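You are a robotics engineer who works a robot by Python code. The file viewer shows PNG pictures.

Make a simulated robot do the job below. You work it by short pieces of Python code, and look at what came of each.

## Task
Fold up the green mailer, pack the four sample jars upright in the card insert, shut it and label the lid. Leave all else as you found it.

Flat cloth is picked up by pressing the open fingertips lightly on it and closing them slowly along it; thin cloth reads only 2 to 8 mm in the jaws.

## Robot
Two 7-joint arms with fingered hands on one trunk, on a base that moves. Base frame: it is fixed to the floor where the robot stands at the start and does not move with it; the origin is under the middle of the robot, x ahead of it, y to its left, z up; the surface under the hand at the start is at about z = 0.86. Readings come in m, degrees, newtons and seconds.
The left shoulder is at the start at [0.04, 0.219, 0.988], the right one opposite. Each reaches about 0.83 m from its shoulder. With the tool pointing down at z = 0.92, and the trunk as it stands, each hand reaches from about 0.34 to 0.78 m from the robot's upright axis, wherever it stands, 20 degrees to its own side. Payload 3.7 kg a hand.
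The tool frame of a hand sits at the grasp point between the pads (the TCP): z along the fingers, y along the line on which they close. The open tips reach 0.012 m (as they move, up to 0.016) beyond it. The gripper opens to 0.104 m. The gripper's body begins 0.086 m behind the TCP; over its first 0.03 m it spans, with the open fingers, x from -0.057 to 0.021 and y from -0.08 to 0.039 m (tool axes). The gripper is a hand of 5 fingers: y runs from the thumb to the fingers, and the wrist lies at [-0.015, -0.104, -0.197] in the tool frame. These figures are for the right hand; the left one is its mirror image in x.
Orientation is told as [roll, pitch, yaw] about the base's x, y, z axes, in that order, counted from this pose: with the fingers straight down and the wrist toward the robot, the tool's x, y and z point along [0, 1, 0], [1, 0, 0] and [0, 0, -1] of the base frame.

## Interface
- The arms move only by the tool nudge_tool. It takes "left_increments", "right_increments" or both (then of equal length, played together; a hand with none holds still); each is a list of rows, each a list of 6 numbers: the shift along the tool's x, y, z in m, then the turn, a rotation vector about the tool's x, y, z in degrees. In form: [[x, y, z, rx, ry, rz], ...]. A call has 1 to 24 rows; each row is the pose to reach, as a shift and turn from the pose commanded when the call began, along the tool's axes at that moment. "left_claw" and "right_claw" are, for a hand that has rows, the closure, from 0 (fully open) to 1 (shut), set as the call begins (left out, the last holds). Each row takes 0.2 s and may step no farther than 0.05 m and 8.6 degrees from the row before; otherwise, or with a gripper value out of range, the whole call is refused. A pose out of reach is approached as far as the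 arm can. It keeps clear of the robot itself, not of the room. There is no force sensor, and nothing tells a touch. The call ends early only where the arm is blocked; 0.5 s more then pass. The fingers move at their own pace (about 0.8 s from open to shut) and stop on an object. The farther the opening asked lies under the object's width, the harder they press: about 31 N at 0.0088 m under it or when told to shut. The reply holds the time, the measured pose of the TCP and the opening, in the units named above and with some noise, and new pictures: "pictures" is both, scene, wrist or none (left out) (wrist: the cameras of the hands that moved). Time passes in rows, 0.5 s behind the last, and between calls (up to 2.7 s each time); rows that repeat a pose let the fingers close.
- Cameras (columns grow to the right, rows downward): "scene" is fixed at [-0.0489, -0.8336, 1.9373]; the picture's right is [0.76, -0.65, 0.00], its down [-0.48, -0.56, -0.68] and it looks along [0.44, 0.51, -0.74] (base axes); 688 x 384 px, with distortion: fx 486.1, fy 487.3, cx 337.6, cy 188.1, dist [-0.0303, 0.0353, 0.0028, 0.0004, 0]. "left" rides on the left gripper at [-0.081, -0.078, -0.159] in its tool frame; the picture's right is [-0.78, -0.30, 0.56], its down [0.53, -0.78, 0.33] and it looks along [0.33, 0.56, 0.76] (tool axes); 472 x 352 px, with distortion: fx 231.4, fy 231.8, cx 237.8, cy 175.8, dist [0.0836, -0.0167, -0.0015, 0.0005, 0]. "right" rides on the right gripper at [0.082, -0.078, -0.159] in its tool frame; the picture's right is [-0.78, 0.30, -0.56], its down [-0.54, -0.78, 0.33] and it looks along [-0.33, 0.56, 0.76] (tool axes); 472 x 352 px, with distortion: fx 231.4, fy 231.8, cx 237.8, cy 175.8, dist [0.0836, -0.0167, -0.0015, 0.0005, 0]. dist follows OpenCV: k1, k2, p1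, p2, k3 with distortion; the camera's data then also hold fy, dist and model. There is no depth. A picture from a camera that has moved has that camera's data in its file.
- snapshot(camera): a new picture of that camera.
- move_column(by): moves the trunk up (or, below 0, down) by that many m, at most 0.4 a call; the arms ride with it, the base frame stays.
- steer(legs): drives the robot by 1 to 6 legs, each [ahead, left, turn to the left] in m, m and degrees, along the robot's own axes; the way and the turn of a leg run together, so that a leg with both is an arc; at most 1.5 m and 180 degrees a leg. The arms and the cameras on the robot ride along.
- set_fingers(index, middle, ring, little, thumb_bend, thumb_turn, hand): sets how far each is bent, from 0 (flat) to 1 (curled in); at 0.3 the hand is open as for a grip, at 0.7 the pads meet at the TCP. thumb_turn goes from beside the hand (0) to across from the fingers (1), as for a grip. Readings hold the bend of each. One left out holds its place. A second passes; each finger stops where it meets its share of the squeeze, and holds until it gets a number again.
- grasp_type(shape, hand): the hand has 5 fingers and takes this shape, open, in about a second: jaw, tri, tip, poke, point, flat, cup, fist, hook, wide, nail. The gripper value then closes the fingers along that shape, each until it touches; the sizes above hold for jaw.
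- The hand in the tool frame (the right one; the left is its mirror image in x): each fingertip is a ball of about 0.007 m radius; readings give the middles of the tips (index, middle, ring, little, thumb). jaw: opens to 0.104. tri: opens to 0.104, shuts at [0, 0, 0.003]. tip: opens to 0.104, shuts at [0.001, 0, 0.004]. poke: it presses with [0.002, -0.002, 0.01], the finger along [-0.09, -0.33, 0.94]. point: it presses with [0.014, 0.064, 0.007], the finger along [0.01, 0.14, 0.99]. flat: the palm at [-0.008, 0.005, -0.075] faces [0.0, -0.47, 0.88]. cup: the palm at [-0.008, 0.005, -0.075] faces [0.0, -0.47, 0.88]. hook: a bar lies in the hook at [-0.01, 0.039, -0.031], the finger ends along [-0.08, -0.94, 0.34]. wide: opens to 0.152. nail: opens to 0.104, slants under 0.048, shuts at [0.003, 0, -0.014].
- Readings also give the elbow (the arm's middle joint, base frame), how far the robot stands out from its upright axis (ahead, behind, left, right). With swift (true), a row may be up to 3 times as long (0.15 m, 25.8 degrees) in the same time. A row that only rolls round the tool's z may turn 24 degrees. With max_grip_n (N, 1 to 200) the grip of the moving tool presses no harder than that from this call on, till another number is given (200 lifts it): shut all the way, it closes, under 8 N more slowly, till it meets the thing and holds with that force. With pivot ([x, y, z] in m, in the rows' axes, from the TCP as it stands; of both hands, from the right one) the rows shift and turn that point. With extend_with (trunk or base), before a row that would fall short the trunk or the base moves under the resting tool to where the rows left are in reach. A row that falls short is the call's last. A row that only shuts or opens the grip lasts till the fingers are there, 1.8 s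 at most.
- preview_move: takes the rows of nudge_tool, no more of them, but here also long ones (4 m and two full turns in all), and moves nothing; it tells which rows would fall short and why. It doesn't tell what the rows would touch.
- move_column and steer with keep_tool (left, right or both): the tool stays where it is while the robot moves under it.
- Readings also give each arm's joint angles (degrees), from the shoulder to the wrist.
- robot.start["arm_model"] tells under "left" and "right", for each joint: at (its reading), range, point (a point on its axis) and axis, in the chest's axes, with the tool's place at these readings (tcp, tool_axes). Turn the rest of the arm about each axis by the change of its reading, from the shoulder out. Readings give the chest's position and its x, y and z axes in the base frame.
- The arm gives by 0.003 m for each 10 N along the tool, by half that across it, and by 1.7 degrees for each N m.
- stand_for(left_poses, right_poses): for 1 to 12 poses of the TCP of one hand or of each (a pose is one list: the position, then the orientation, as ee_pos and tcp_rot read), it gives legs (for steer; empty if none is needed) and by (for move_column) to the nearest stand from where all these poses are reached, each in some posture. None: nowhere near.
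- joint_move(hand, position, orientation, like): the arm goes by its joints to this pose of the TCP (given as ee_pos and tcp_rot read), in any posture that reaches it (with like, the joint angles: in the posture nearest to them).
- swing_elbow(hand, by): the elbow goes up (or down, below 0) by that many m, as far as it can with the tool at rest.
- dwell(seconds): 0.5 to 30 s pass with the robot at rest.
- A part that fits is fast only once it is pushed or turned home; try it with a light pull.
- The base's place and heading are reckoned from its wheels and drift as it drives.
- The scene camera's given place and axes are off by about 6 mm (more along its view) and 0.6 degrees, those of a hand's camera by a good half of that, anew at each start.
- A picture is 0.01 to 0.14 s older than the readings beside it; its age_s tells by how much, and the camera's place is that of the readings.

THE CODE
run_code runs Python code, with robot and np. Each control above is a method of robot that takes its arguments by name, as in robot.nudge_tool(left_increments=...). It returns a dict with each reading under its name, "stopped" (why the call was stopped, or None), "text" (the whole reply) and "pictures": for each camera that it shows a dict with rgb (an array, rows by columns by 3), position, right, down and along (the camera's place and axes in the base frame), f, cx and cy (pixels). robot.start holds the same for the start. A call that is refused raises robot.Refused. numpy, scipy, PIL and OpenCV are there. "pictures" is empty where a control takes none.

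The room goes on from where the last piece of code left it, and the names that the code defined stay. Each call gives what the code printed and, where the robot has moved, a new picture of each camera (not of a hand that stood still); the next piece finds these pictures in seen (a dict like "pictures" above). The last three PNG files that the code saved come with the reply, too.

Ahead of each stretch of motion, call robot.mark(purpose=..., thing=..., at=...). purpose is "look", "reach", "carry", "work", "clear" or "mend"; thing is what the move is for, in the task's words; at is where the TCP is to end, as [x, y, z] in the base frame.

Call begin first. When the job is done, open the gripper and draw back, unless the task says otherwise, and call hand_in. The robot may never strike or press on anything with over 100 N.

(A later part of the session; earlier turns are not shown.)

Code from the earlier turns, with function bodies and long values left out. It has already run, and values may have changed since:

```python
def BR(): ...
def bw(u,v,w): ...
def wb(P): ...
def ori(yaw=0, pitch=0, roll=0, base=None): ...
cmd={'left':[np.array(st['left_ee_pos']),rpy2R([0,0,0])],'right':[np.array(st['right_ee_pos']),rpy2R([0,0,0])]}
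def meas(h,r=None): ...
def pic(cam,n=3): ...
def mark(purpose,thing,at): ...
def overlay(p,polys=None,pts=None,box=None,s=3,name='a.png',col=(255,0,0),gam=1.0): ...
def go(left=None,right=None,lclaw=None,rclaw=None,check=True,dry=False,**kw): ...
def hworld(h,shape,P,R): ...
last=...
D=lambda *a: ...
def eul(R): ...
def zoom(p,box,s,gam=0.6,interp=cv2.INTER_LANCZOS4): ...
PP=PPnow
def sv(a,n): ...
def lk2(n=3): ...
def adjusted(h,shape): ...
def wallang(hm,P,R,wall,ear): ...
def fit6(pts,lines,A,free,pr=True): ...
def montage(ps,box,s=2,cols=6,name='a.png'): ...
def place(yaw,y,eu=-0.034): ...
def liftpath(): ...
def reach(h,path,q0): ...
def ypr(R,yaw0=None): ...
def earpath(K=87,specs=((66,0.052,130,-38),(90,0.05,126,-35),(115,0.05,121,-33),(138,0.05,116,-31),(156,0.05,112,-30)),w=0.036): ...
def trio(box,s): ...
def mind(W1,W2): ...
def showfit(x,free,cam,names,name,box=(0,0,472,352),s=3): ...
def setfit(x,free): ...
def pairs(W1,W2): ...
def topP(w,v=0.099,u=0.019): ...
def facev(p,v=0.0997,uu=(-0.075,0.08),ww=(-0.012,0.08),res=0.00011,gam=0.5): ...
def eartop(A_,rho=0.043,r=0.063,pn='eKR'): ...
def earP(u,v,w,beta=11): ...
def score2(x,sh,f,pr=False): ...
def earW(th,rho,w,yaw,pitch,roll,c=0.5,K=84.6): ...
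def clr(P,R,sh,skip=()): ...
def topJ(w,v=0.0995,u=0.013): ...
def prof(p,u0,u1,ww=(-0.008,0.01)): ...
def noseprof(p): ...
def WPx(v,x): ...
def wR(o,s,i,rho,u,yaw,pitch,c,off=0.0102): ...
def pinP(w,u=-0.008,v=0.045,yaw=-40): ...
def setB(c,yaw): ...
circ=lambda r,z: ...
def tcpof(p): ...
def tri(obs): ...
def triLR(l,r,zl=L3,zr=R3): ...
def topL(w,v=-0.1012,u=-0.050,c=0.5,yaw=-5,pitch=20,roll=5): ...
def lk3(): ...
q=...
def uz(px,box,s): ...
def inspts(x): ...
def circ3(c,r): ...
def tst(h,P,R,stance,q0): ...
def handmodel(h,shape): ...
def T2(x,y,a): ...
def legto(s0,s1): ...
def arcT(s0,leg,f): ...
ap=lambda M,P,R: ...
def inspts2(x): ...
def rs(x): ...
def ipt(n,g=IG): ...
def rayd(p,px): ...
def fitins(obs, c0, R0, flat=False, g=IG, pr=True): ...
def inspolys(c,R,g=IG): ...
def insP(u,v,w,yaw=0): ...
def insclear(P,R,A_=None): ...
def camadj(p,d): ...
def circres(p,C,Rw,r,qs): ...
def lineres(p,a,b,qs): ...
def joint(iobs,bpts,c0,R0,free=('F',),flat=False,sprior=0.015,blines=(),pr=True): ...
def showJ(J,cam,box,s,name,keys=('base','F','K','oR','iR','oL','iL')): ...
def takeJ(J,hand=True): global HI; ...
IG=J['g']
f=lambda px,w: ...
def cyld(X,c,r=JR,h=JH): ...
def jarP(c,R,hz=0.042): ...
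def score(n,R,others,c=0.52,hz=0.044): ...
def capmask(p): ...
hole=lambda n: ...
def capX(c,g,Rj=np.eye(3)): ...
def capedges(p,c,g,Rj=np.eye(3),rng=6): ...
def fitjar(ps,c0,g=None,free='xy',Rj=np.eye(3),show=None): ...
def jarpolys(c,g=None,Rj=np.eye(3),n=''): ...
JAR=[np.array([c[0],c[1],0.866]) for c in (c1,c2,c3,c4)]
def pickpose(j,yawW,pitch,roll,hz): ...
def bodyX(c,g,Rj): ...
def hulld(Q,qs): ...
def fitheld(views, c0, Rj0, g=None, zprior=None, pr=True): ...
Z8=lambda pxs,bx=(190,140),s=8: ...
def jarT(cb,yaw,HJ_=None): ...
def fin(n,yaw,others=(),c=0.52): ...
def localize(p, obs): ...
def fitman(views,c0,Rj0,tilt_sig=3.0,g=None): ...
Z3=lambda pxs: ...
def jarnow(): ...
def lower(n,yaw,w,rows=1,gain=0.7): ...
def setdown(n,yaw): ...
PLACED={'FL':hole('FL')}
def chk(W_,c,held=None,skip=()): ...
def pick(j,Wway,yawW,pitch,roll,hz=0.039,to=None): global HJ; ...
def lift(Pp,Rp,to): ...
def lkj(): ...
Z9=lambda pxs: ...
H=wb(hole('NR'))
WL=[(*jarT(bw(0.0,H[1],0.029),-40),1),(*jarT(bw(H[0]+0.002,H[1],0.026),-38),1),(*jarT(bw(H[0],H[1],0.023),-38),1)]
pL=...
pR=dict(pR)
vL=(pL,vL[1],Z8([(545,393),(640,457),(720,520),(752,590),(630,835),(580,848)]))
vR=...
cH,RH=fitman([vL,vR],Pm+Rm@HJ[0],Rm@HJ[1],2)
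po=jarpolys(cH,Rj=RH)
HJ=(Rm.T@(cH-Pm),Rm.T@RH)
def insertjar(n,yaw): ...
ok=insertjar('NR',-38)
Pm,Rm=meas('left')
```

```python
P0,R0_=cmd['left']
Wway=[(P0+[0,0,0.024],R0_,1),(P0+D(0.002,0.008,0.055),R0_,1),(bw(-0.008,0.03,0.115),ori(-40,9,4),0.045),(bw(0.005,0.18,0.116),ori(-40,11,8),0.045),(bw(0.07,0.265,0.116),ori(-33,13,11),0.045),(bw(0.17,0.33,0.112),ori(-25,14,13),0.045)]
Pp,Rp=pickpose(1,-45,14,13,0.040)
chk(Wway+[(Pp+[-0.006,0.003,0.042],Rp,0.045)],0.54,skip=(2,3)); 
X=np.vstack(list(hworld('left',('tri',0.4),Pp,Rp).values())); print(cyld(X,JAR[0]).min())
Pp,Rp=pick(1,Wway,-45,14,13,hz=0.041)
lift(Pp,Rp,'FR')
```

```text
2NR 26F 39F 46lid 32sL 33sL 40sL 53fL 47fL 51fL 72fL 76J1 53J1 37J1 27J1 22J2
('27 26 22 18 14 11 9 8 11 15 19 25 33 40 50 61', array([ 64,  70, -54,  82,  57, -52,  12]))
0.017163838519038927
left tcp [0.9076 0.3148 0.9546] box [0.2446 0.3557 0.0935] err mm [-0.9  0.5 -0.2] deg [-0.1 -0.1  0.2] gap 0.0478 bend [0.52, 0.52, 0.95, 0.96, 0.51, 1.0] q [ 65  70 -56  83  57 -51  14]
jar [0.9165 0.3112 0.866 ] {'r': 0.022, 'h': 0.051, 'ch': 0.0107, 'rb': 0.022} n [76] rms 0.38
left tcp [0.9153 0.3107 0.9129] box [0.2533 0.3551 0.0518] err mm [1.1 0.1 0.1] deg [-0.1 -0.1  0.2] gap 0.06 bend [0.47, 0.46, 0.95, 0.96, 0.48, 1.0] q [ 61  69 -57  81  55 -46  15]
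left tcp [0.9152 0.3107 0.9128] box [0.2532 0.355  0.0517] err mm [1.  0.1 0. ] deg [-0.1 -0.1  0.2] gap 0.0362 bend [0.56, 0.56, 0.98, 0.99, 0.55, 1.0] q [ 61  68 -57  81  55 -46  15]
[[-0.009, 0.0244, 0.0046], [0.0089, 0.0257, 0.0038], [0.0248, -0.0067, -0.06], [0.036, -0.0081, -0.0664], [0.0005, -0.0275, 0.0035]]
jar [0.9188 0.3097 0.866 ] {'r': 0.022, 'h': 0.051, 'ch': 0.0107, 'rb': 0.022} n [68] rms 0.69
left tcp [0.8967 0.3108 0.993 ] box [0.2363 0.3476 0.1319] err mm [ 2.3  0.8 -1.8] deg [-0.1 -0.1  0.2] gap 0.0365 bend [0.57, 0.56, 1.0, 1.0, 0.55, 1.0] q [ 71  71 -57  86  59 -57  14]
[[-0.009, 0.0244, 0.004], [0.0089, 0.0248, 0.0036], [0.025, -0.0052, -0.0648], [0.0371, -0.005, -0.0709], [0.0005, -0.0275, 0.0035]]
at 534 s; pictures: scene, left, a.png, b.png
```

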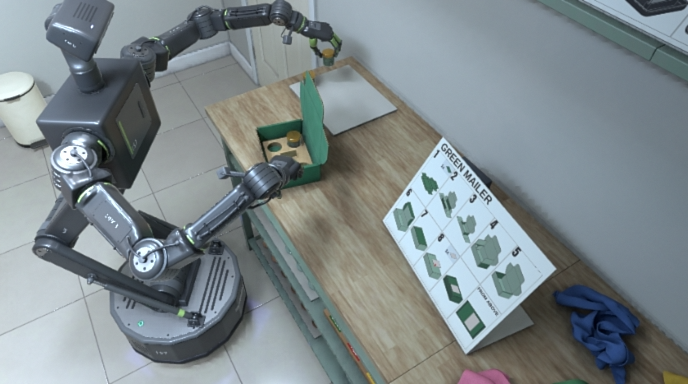

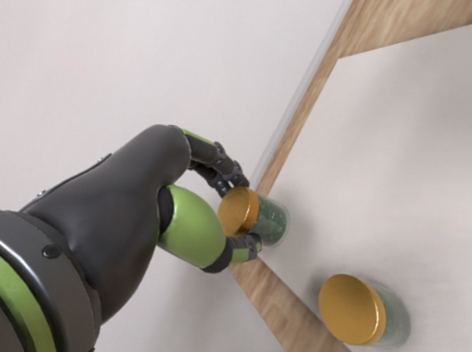

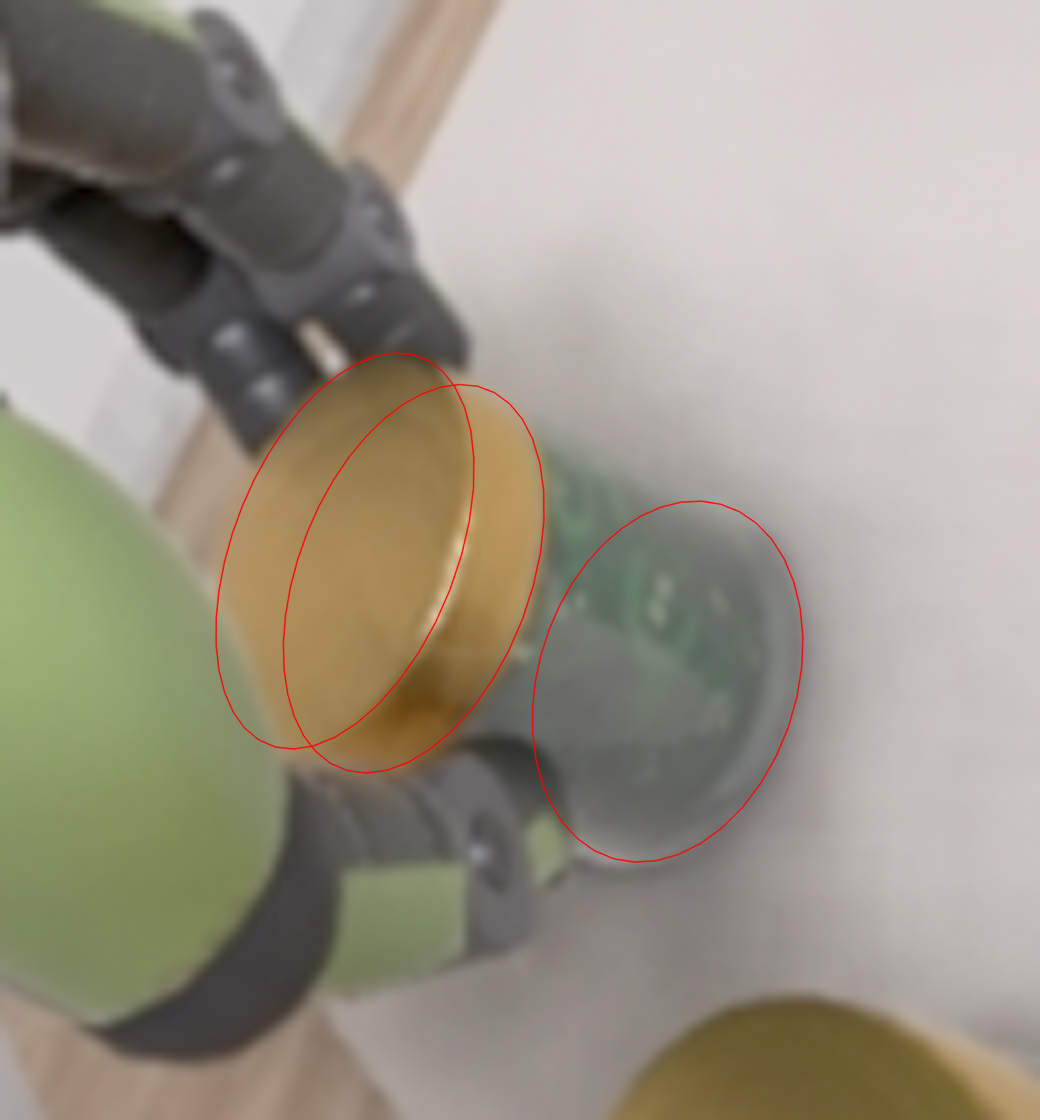

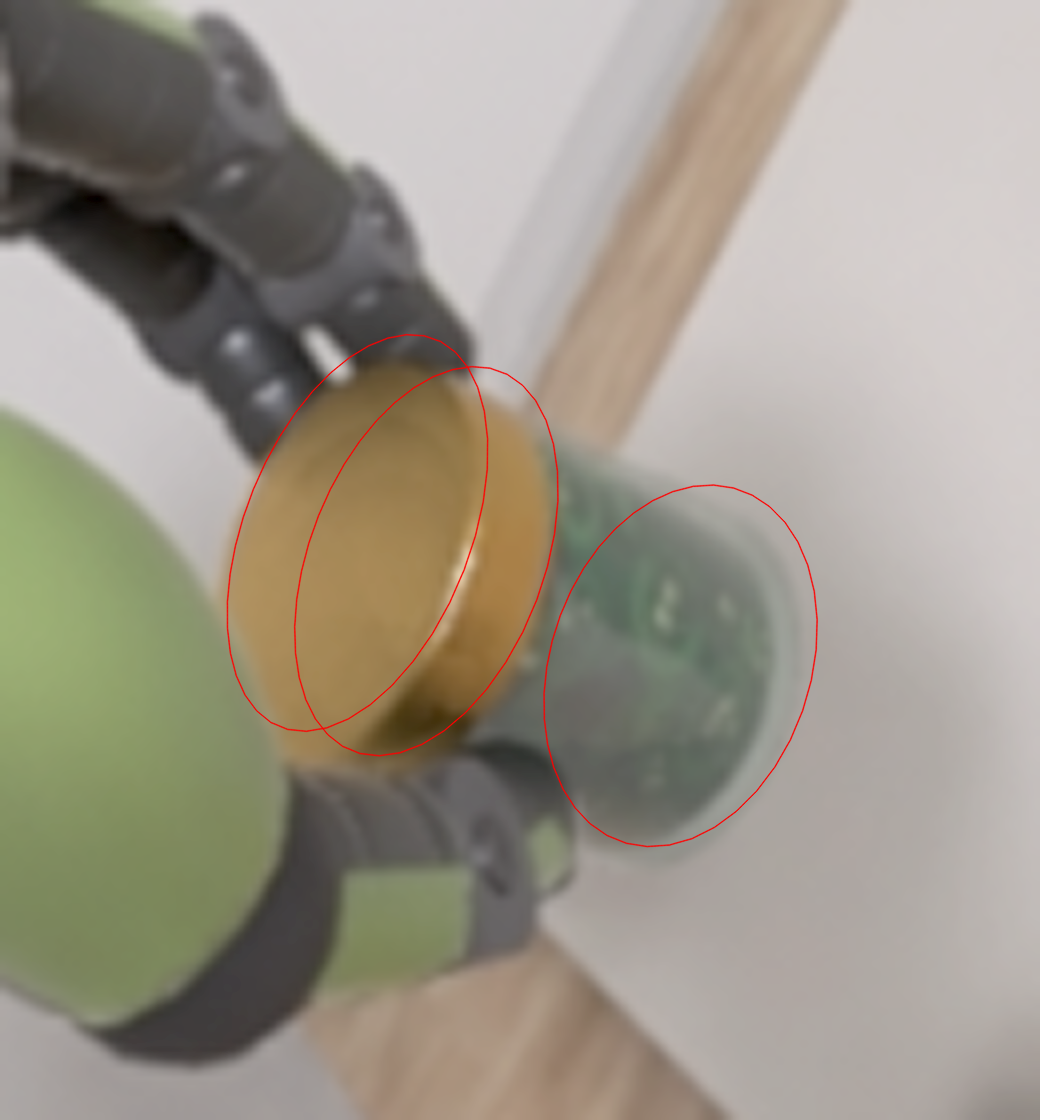

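```python
JAR[0],_=fitjar([PP['left']],JAR[0])
Pm,Rm=meas('left')
cH,RH=fitheld([(PP['left'],Z8([(560,430),(660,463),(750,505),(800,570),(812,680),(770,790),(690,858),(600,850)]))],Pm+Rm@HJ[0],Rm@HJ[1])
HJ=(Rm.T@(cH-Pm),Rm.T@RH); print(eul(jarT(hole('FR'),-43)[1]),[(y_,fin('FR',y_,['NR'],c=0.54)[0]) for y_ in range(-55,-24,5)])
H=wb(hole('FR')); yw=-38
WL=[(*jarT(bw(0.16,0.30,0.088),-27),0.045),(*jarT(bw(0.075,0.245,0.088),-33),0.045),(*jarT(bw(0.005,0.16,0.090),-38),0.045),(*jarT(bw(0.008,0.02,0.088),yw),0.045),(*jarT(bw(H[0]-0.004,H[1]+0.010,0.072),yw),0.04),(*jarT(bw(H[0]-0.001,H[1]+0.001,0.026),yw),2)]
chk(WL,0.62,held=HJ,skip=(1,2,3))
mark('carry','sample jar',jarT(hole('FR'),yw)[0])
go(left=WL); lkj(); print(last['left_fingertips'])
```

```text
jar [0.8324 0.3474 0.866 ] {'r': 0.022, 'h': 0.051, 'ch': 0.0107, 'rb': 0.022} n [72] rms 0.44
bottom [0.2382 0.3487 0.0847] axis [0.4 2.1] n [76] rms 0.53 [-1.1  0.1 -0.   0.2  0.6  0.8  1.3  0.3 -0.1  0.6 -0.1]
[-43.1  13.7  15.1] [(-55, (-1.6, 'iR')), (-50, (-0.9, 'iR')), (-45, (0.1, 'iR')), (-40, (1.4, 'iR')), (-35, (2.8, 'NR')), (-30, (0.9, 'NR')), (-25, (-1.2, 'NR'))]
33J1 31J1 34J1 49J1 67fL 49fL 36fL 41fL 37sL 21sL 20sL 31sL 37FL 32lid 20lid 16lid 12iR
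('50 43 36 29 23 17 12 8 5 7 10 14 19 25 32 33 33', array([ 87,  27, -90, 109,  35, -82,  66]))
left tcp [0.5447 0.0222 0.9327] box [ 0.0315 -0.0589  0.0716] err mm [ 1.6  1.9 -1.5] deg [0.1 0.  0. ] gap 0.0366 bend [0.57, 0.56, 1.0, 1.0, 0.55, 1.0] q [ 72  25 -73 110  26 -89  54]
[[-0.009, 0.0244, 0.004], [0.0089, 0.0248, 0.0036], [0.025, -0.0052, -0.0648], [0.0371, -0.005, -0.0709], [0.0005, -0.0275, 0.0035]]
at 539 s; pictures: scene, left, a.png, b.png, c.png
```

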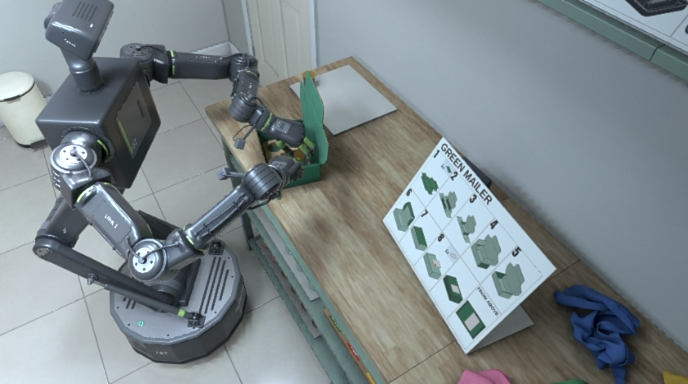

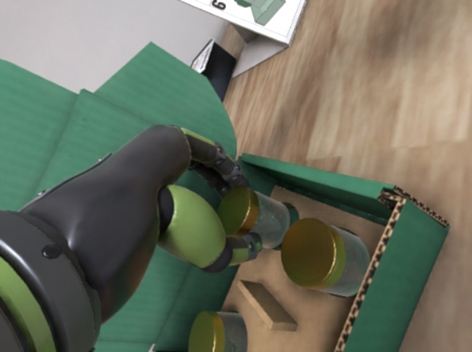

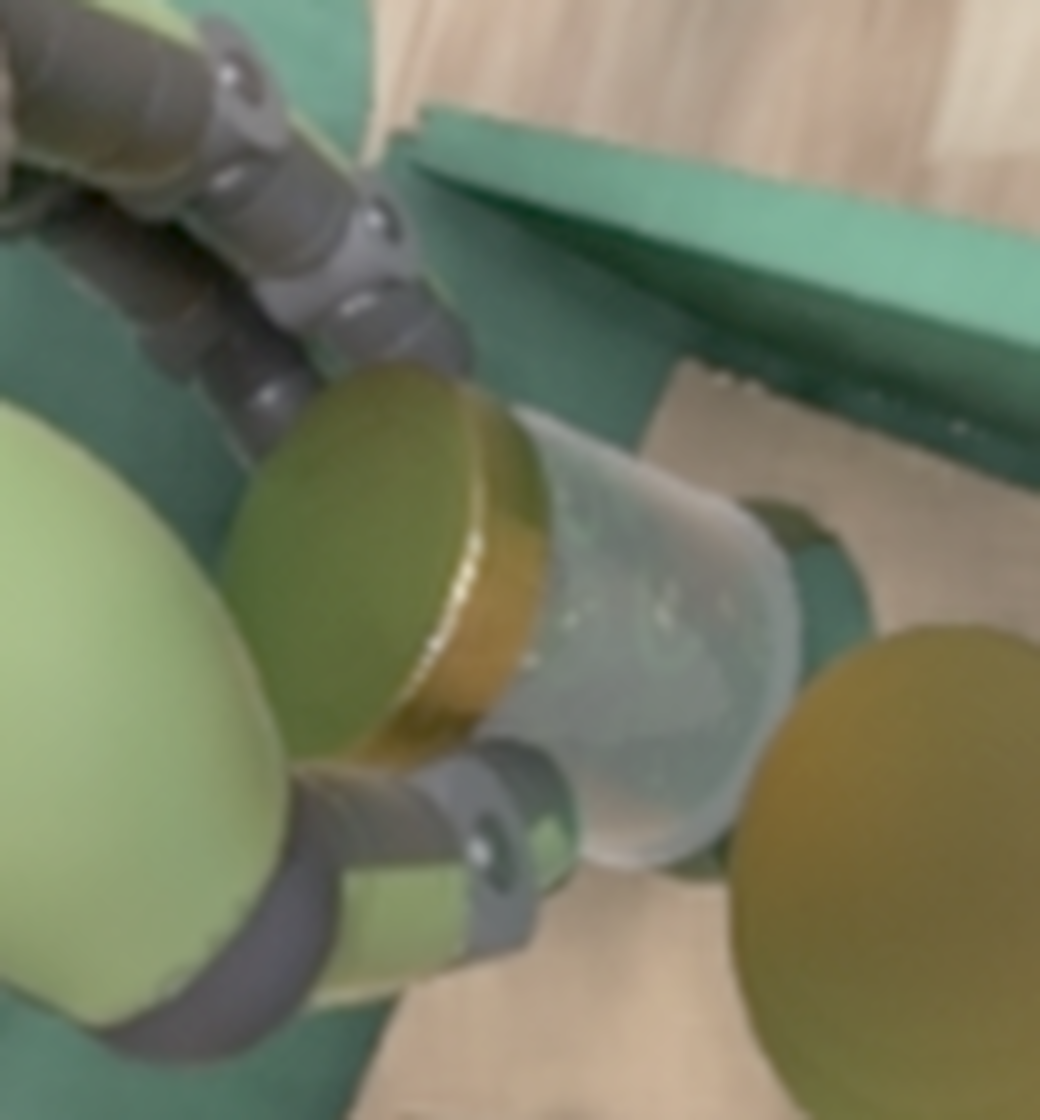

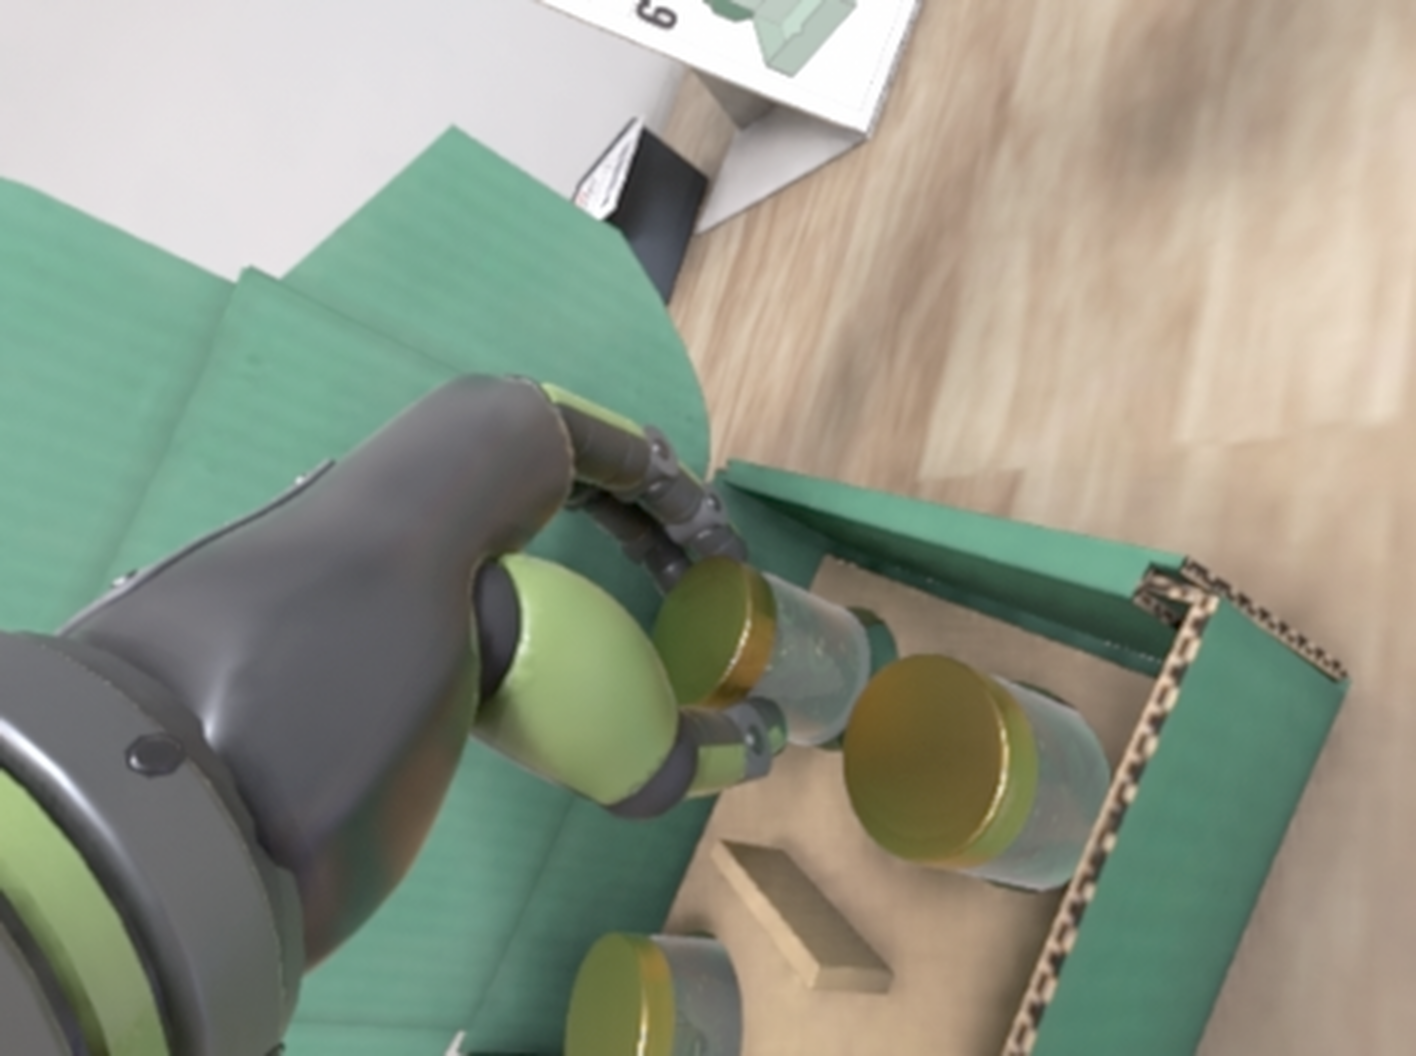

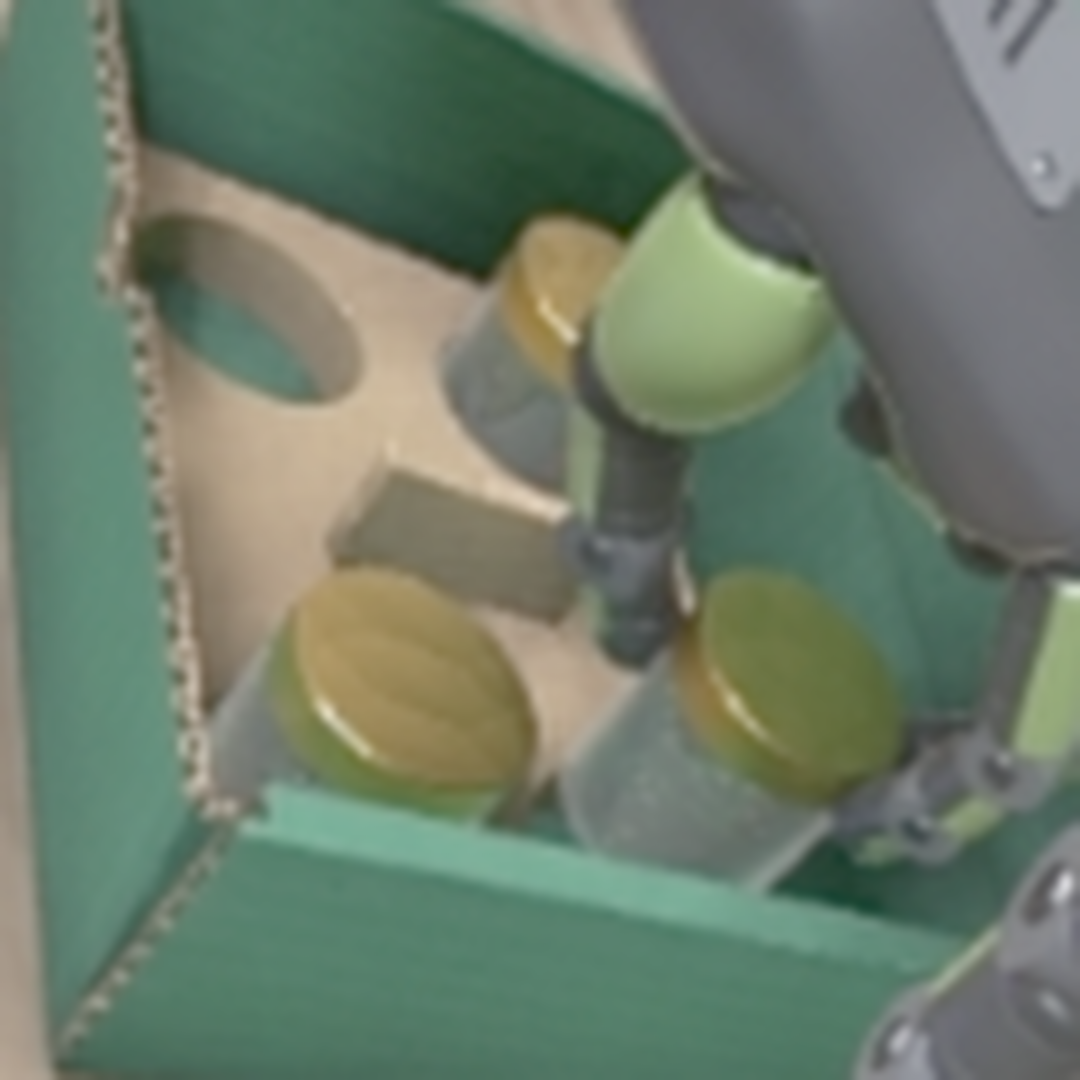

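```python
pL=localize(PP['left'],[('FR',Z8([(750,498),(810,512),(855,560),(875,630),(680,874),(720,880)])),('NR',Z3([(1030,684),(1075,708),(1108,765),(1060,886),(1020,889)])),('FL',Z3([(700,932),(730,958),(743,1020)]))])
pR=dict(pR); pR['rgb']=PP['right']['rgb']
Pm,Rm=meas('left'); print('expected',np.round(wb(Pm+Rm@HJ[0]),4),'hole',np.round(wb(hole('FR')),4))
vL=(pL,Z8([(400,360),(320,395),(255,475),(220,575),(490,390),(545,470),(552,560),(520,670),(470,740)]),Z8([(520,402),(640,453),(740,503),(790,565),(803,650),(740,815),(680,857),(620,868),(580,860)]))
vR=(pR,Z9([(755,568),(705,590),(675,650),(725,760),(805,805),(880,780),(908,720),(850,615)]),Z9([(660,655),(575,755),(560,790),(585,845),(825,830),(770,888)]))
fitman([vL],Pm+Rm@HJ[0],Rm@HJ[1],3)
cH,RH=fitman([vL,vR],Pm+Rm@HJ[0],Rm@HJ[1],3)
HJ=(Rm.T@(cH-Pm),Rm.T@RH); print(eul(jarT(hole('FR'),-38)[1]),eul(Rm),[(y_,fin('FR',y_,['NR'],c=0.55)[0],fin('FR',y_,['NR'],c=0.63)[0]) for y_ in range(-44,-31,3)])
po=jarpolys(cH,Rj=RH); po['h']=circ3(hole('FR')+[0,0,IG['t']],IG['r'])
overlay(pL,po,box=(190,140,320,280),s=8,name='a.png',gam=0.6); overlay(pR,po,box=(180,110,260,180),s=12,name='b.png',gam=0.6)
```

```text
cam [ 1.1 -1.3 -1.5] [0.04 0.03 0.02] rms 0.33
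expected [ 0.0344 -0.0568  0.0245] hole [ 0.0339 -0.0598  0.    ]
bottom [ 0.0326 -0.0582  0.0271] axis [-2.  -0.9] [-0.1 -0.2  0.1  0.1  0.2 -0.3  0.1  0.3  0.1  0.4  0.8  0.4  0.1 -0.5
 -0.3 -0.   0.5  0.8]
bottom [ 0.0328 -0.0582  0.0269] axis [-2.1 -0.8] [-0.1 -0.1  0.1  0.1  0.2 -0.3  0.1  0.3  0.   0.4  0.8  0.4  0.1 -0.5
 -0.3  0.1  0.5  0.9  0.1  0.3 -0.2  0.2 -0.  -0.1 -0.2 -0.4 -0.6 -0.5
  0.4 -0.3 -0.3  0.1]
[-38.1  12.5  13.1] [-38.1  13.6  15.1] [(-44, (1.6, 'iR'), (3.0, 'iR')), (-41, (2.5, 'iR'), (3.8, 'iR')), (-38, (2.6, 'K'), (4.7, 'iR')), (-35, (2.2, 'K'), (5.4, 'K')), (-32, (1.8, 'K'), (5.2, 'K'))]
at 539 s; pictures: a.png, b.png
```

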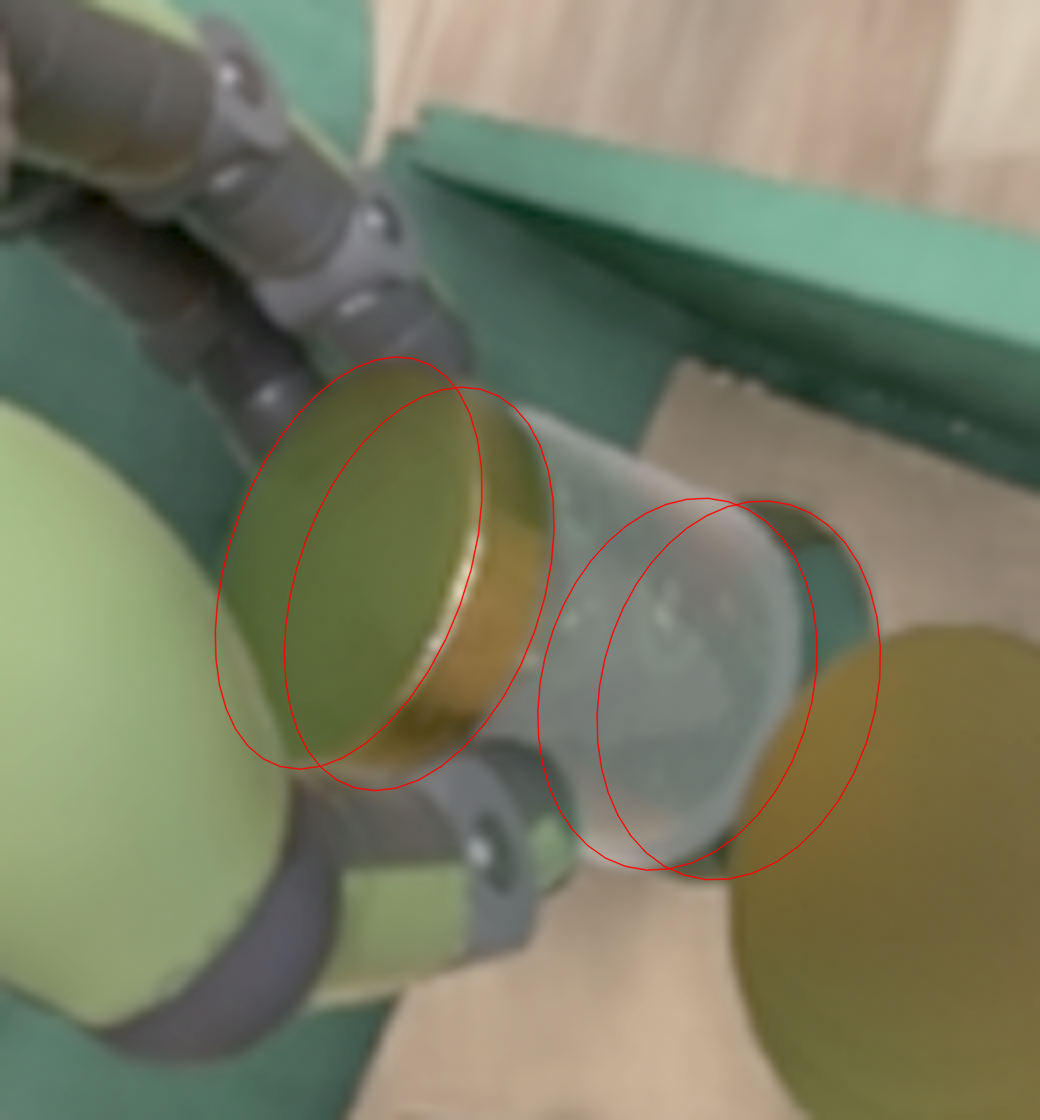

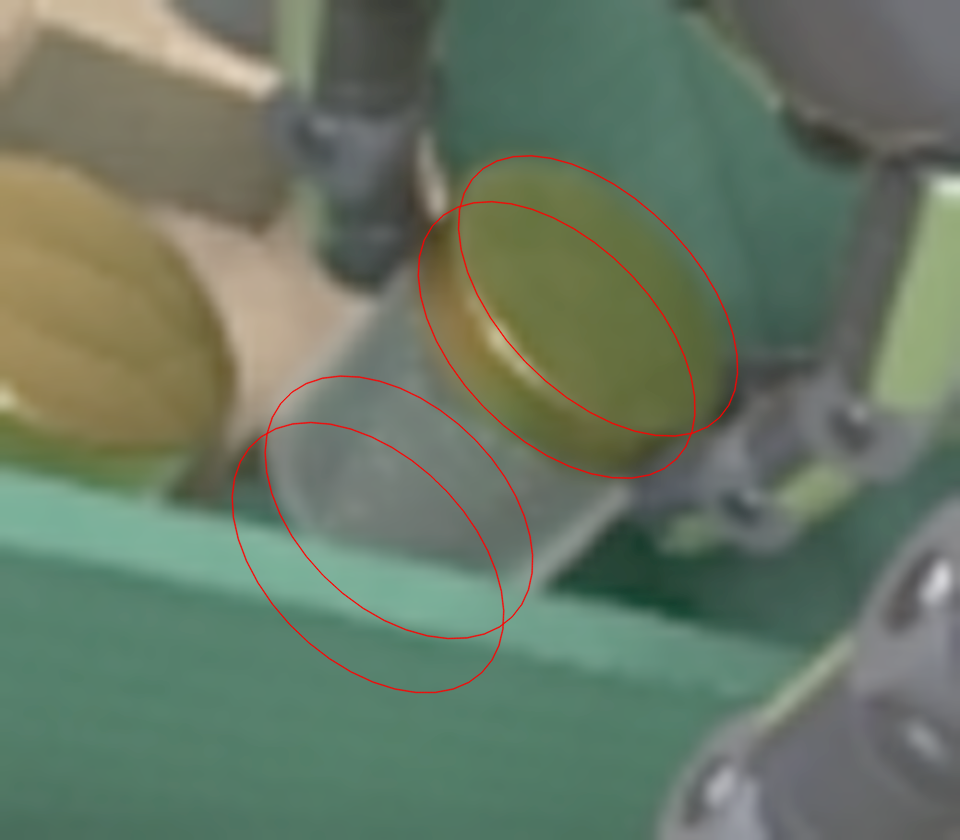

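```python
lower('FR',-38,0.0205,2)
ok=insertjar('FR',-38); print(ok)
lkj()
```

```text
left tcp [0.5453 0.019  0.9257] box [ 0.0333 -0.0616  0.0646] err mm [ 0.3 -0.4 -0.6] deg [ 0.1 -0.1  0.1] gap 0.0366 bend [0.57, 0.56, 1.0, 1.0, 0.55, 1.0] q [ 71  25 -72 108  27 -87  53]
  jar vs hole mm [-0.8 -1.7 19.9]
left tcp [0.5465 0.0206 0.9125] box [ 0.0338 -0.0596  0.0514] err mm [-0.1 -0.1 -1.9] deg [ 0.1 -0.1  0.1] gap 0.0366 bend [0.57, 0.57, 1.0, 1.0, 0.55, 1.0] q [ 70  26 -74 108  26 -86  54]
  jar vs hole mm [-0.4  0.3  6.7]
True
at 541 s; pictures: scene, left, a.png, b.png, c.png
```

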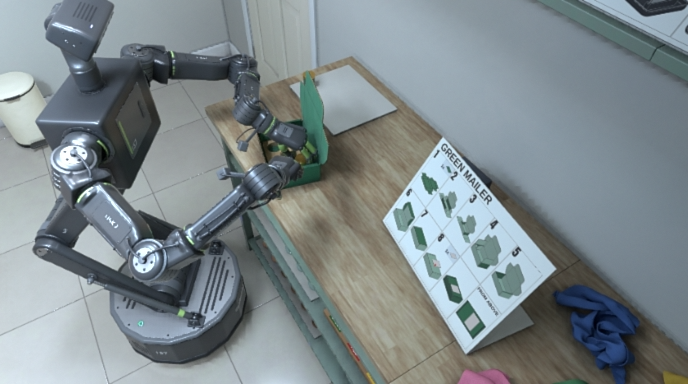

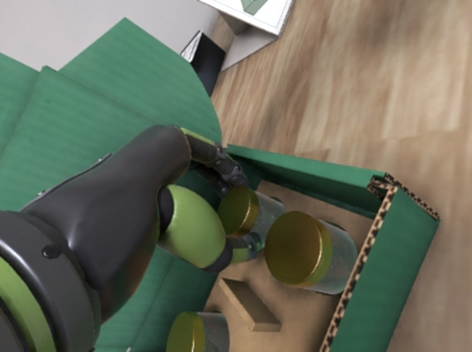

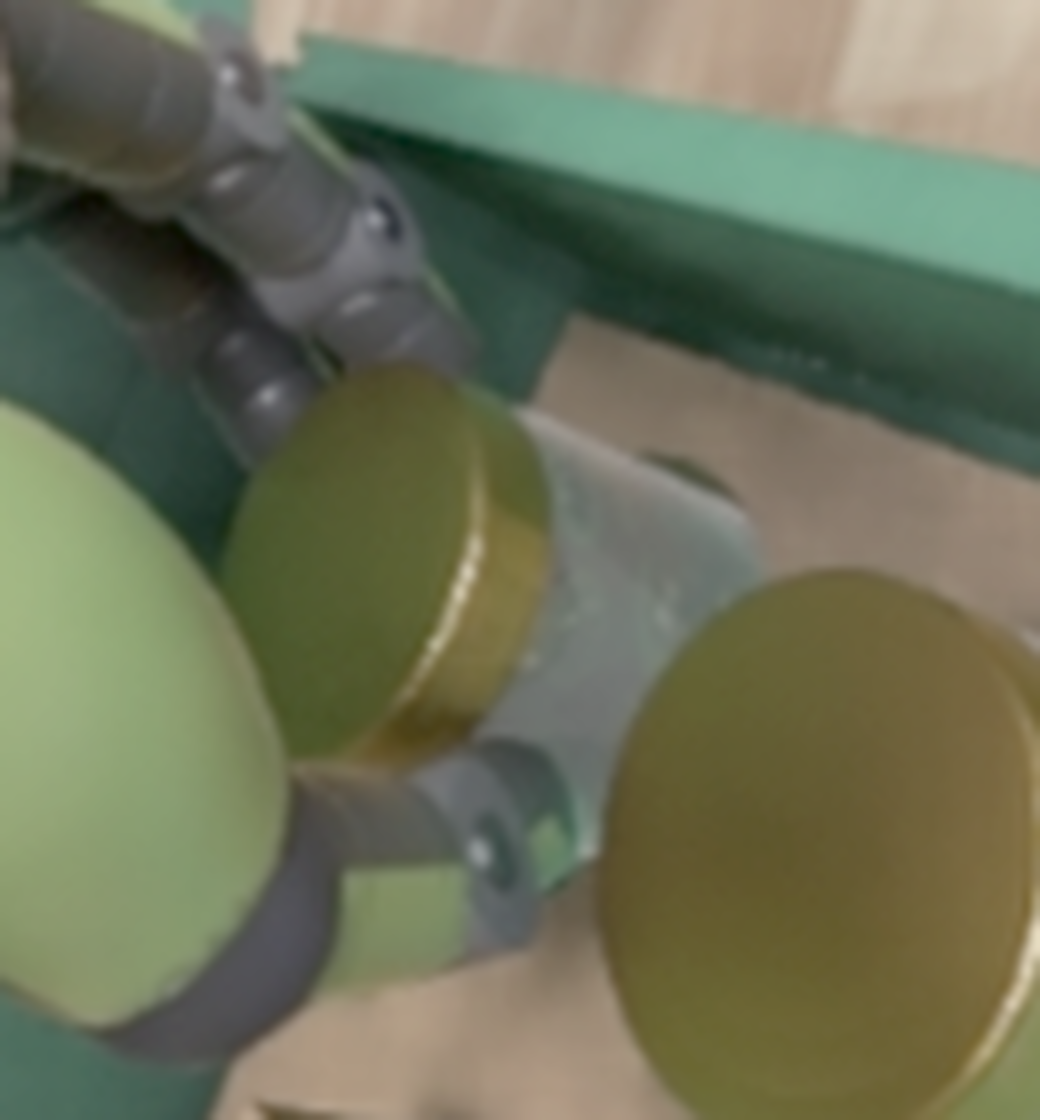

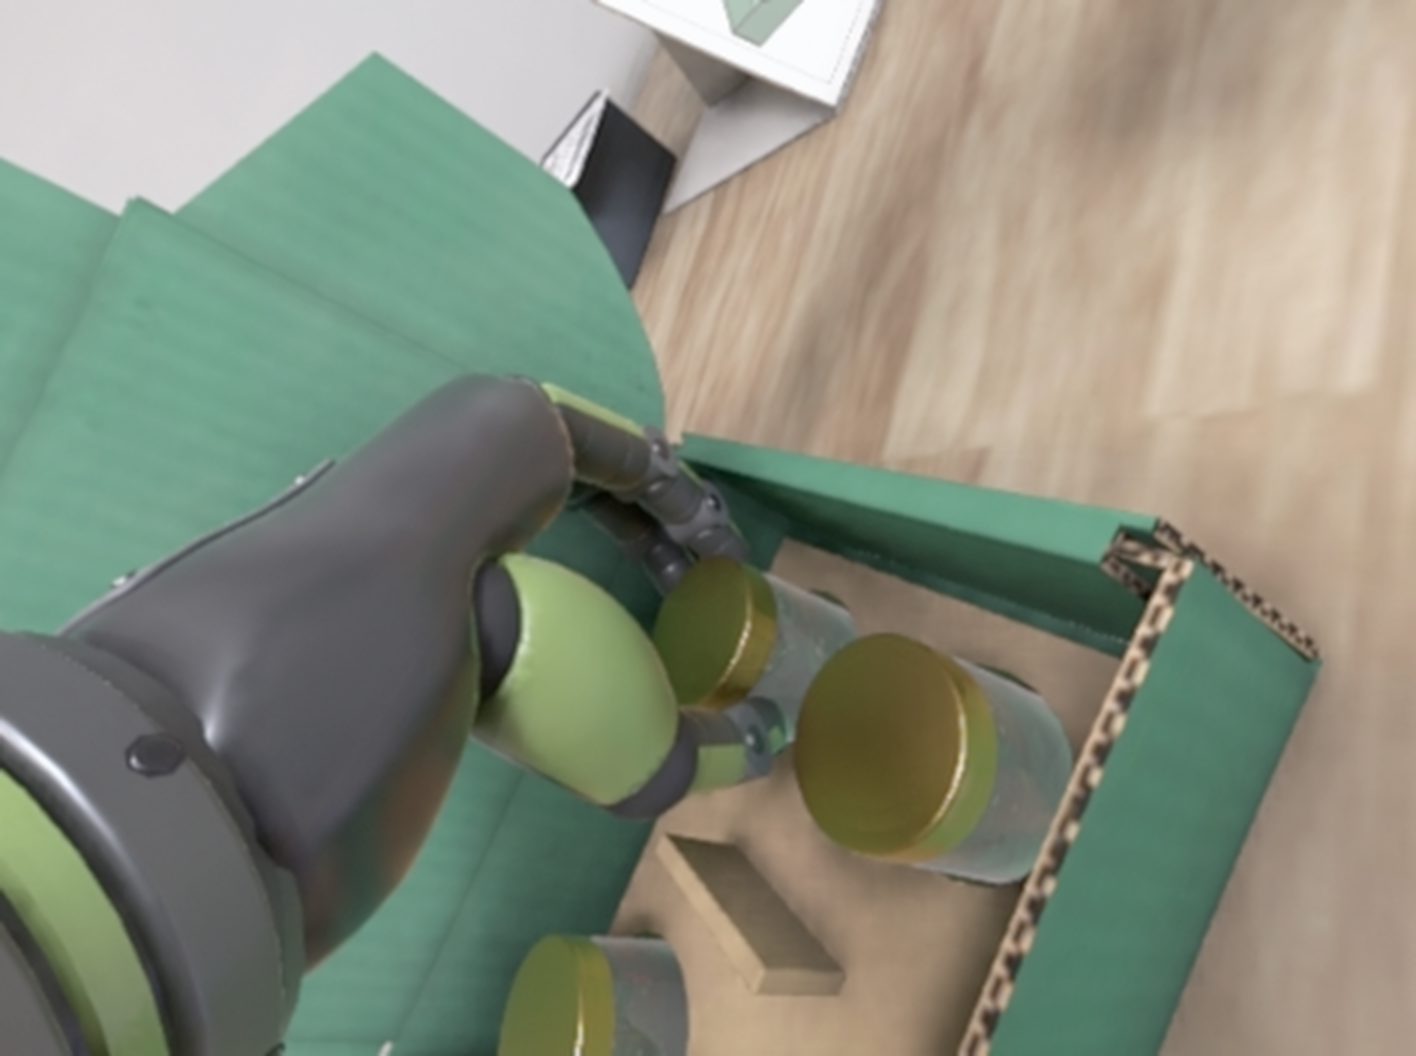

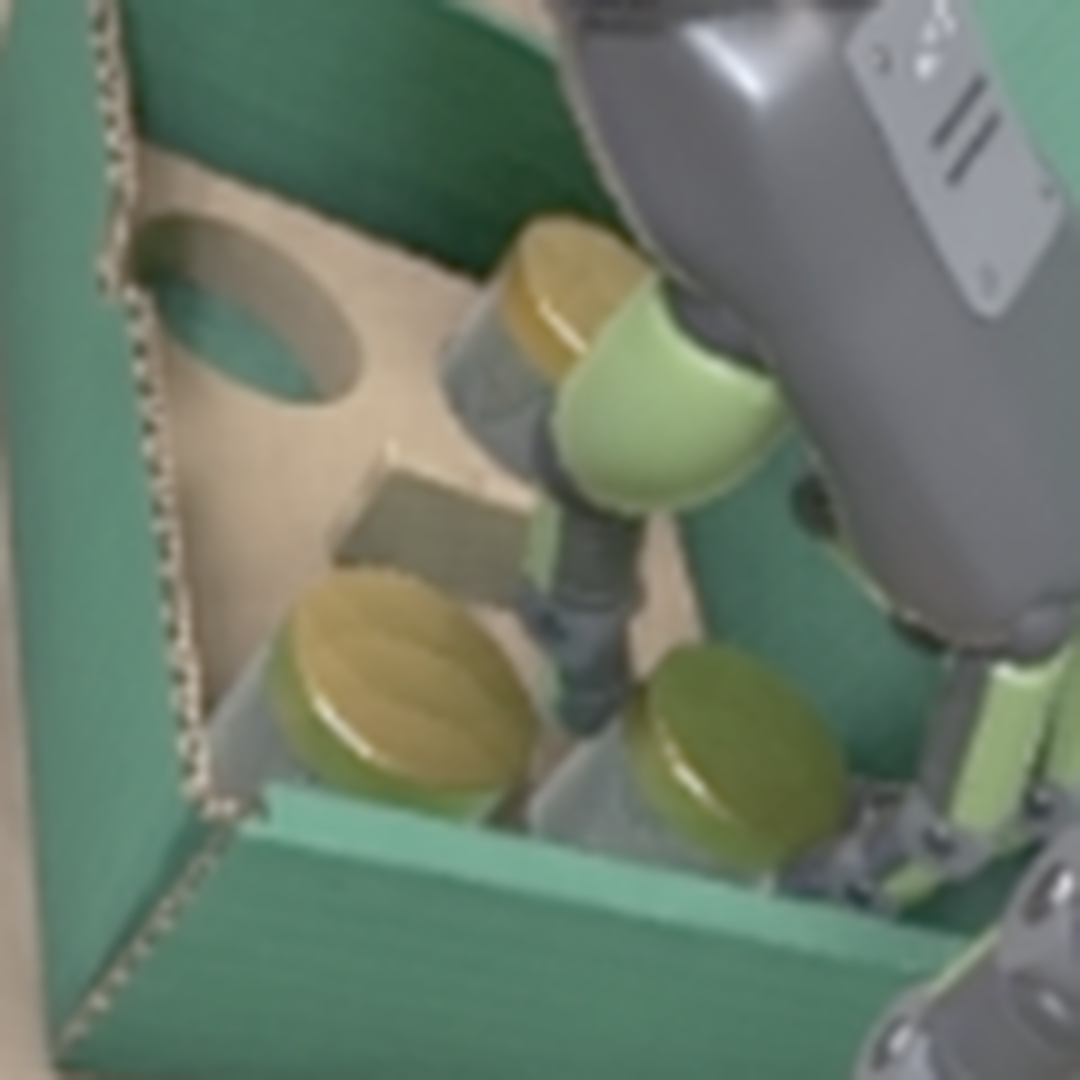

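```python
Pm,Rm=meas('left')
cj=Pm+Rm@HJ[0]; Rj=Rm@HJ[1]
overlay(PP['left'],jarpolys(cj,Rj=Rj)+jarpolys(hole('NR')),box=(200,160,370,310),s=7,name='a.png',gam=0.7)
q=dict(pR); q['rgb']=PP['right']['rgb']
overlay(q,jarpolys(cj,Rj=Rj)+jarpolys(hole('NR'))+jarpolys(hole('FL')),box=(140,60,260,180),s=9,name='b.png',gam=0.6)
print(last['left_fingertips'])
```

```text
Traceback (most recent call last):
  File "code515", line 3, in <module>
    overlay(PP['left'],jarpolys(cj,Rj=Rj)+jarpolys(hole('NR')),box=(200,160,370,310),s=7,name='a.png',gam=0.7)
                       ~~~~~~~~~~~~~~~~~~^~~~~~~~~~~~~~~~~~~~~
TypeError: unsupported operand type(s) for +: 'dict' and 'dict'
at 541 s; pictures: none, as the robot has not moved
```

```python
def mrg(*ds):
    o={}
    for i,d in enumerate(ds):
        for k,v in d.items(): o[f'{k}{i}']=v
    return o
overlay(PP['left'],mrg(jarpolys(cj,Rj=Rj),jarpolys(hole('NR'))),box=(200,160,370,310),s=7,name='a.png',gam=0.7)
q=dict(pR); q['rgb']=PP['right']['rgb']
overlay(q,mrg(jarpolys(cj,Rj=Rj),jarpolys(hole('NR')),jarpolys(hole('FL'))),box=(140,60,260,180),s=9,name='b.png',gam=0.6)
print(last['left_fingertips'])
```

```text
[[-0.009, 0.0244, 0.004], [0.0089, 0.0248, 0.0036], [0.025, -0.0052, -0.0648], [0.0371, -0.005, -0.0709], [0.0005, -0.0275, 0.0035]]
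at 541 s; pictures: a.png, b.png
```

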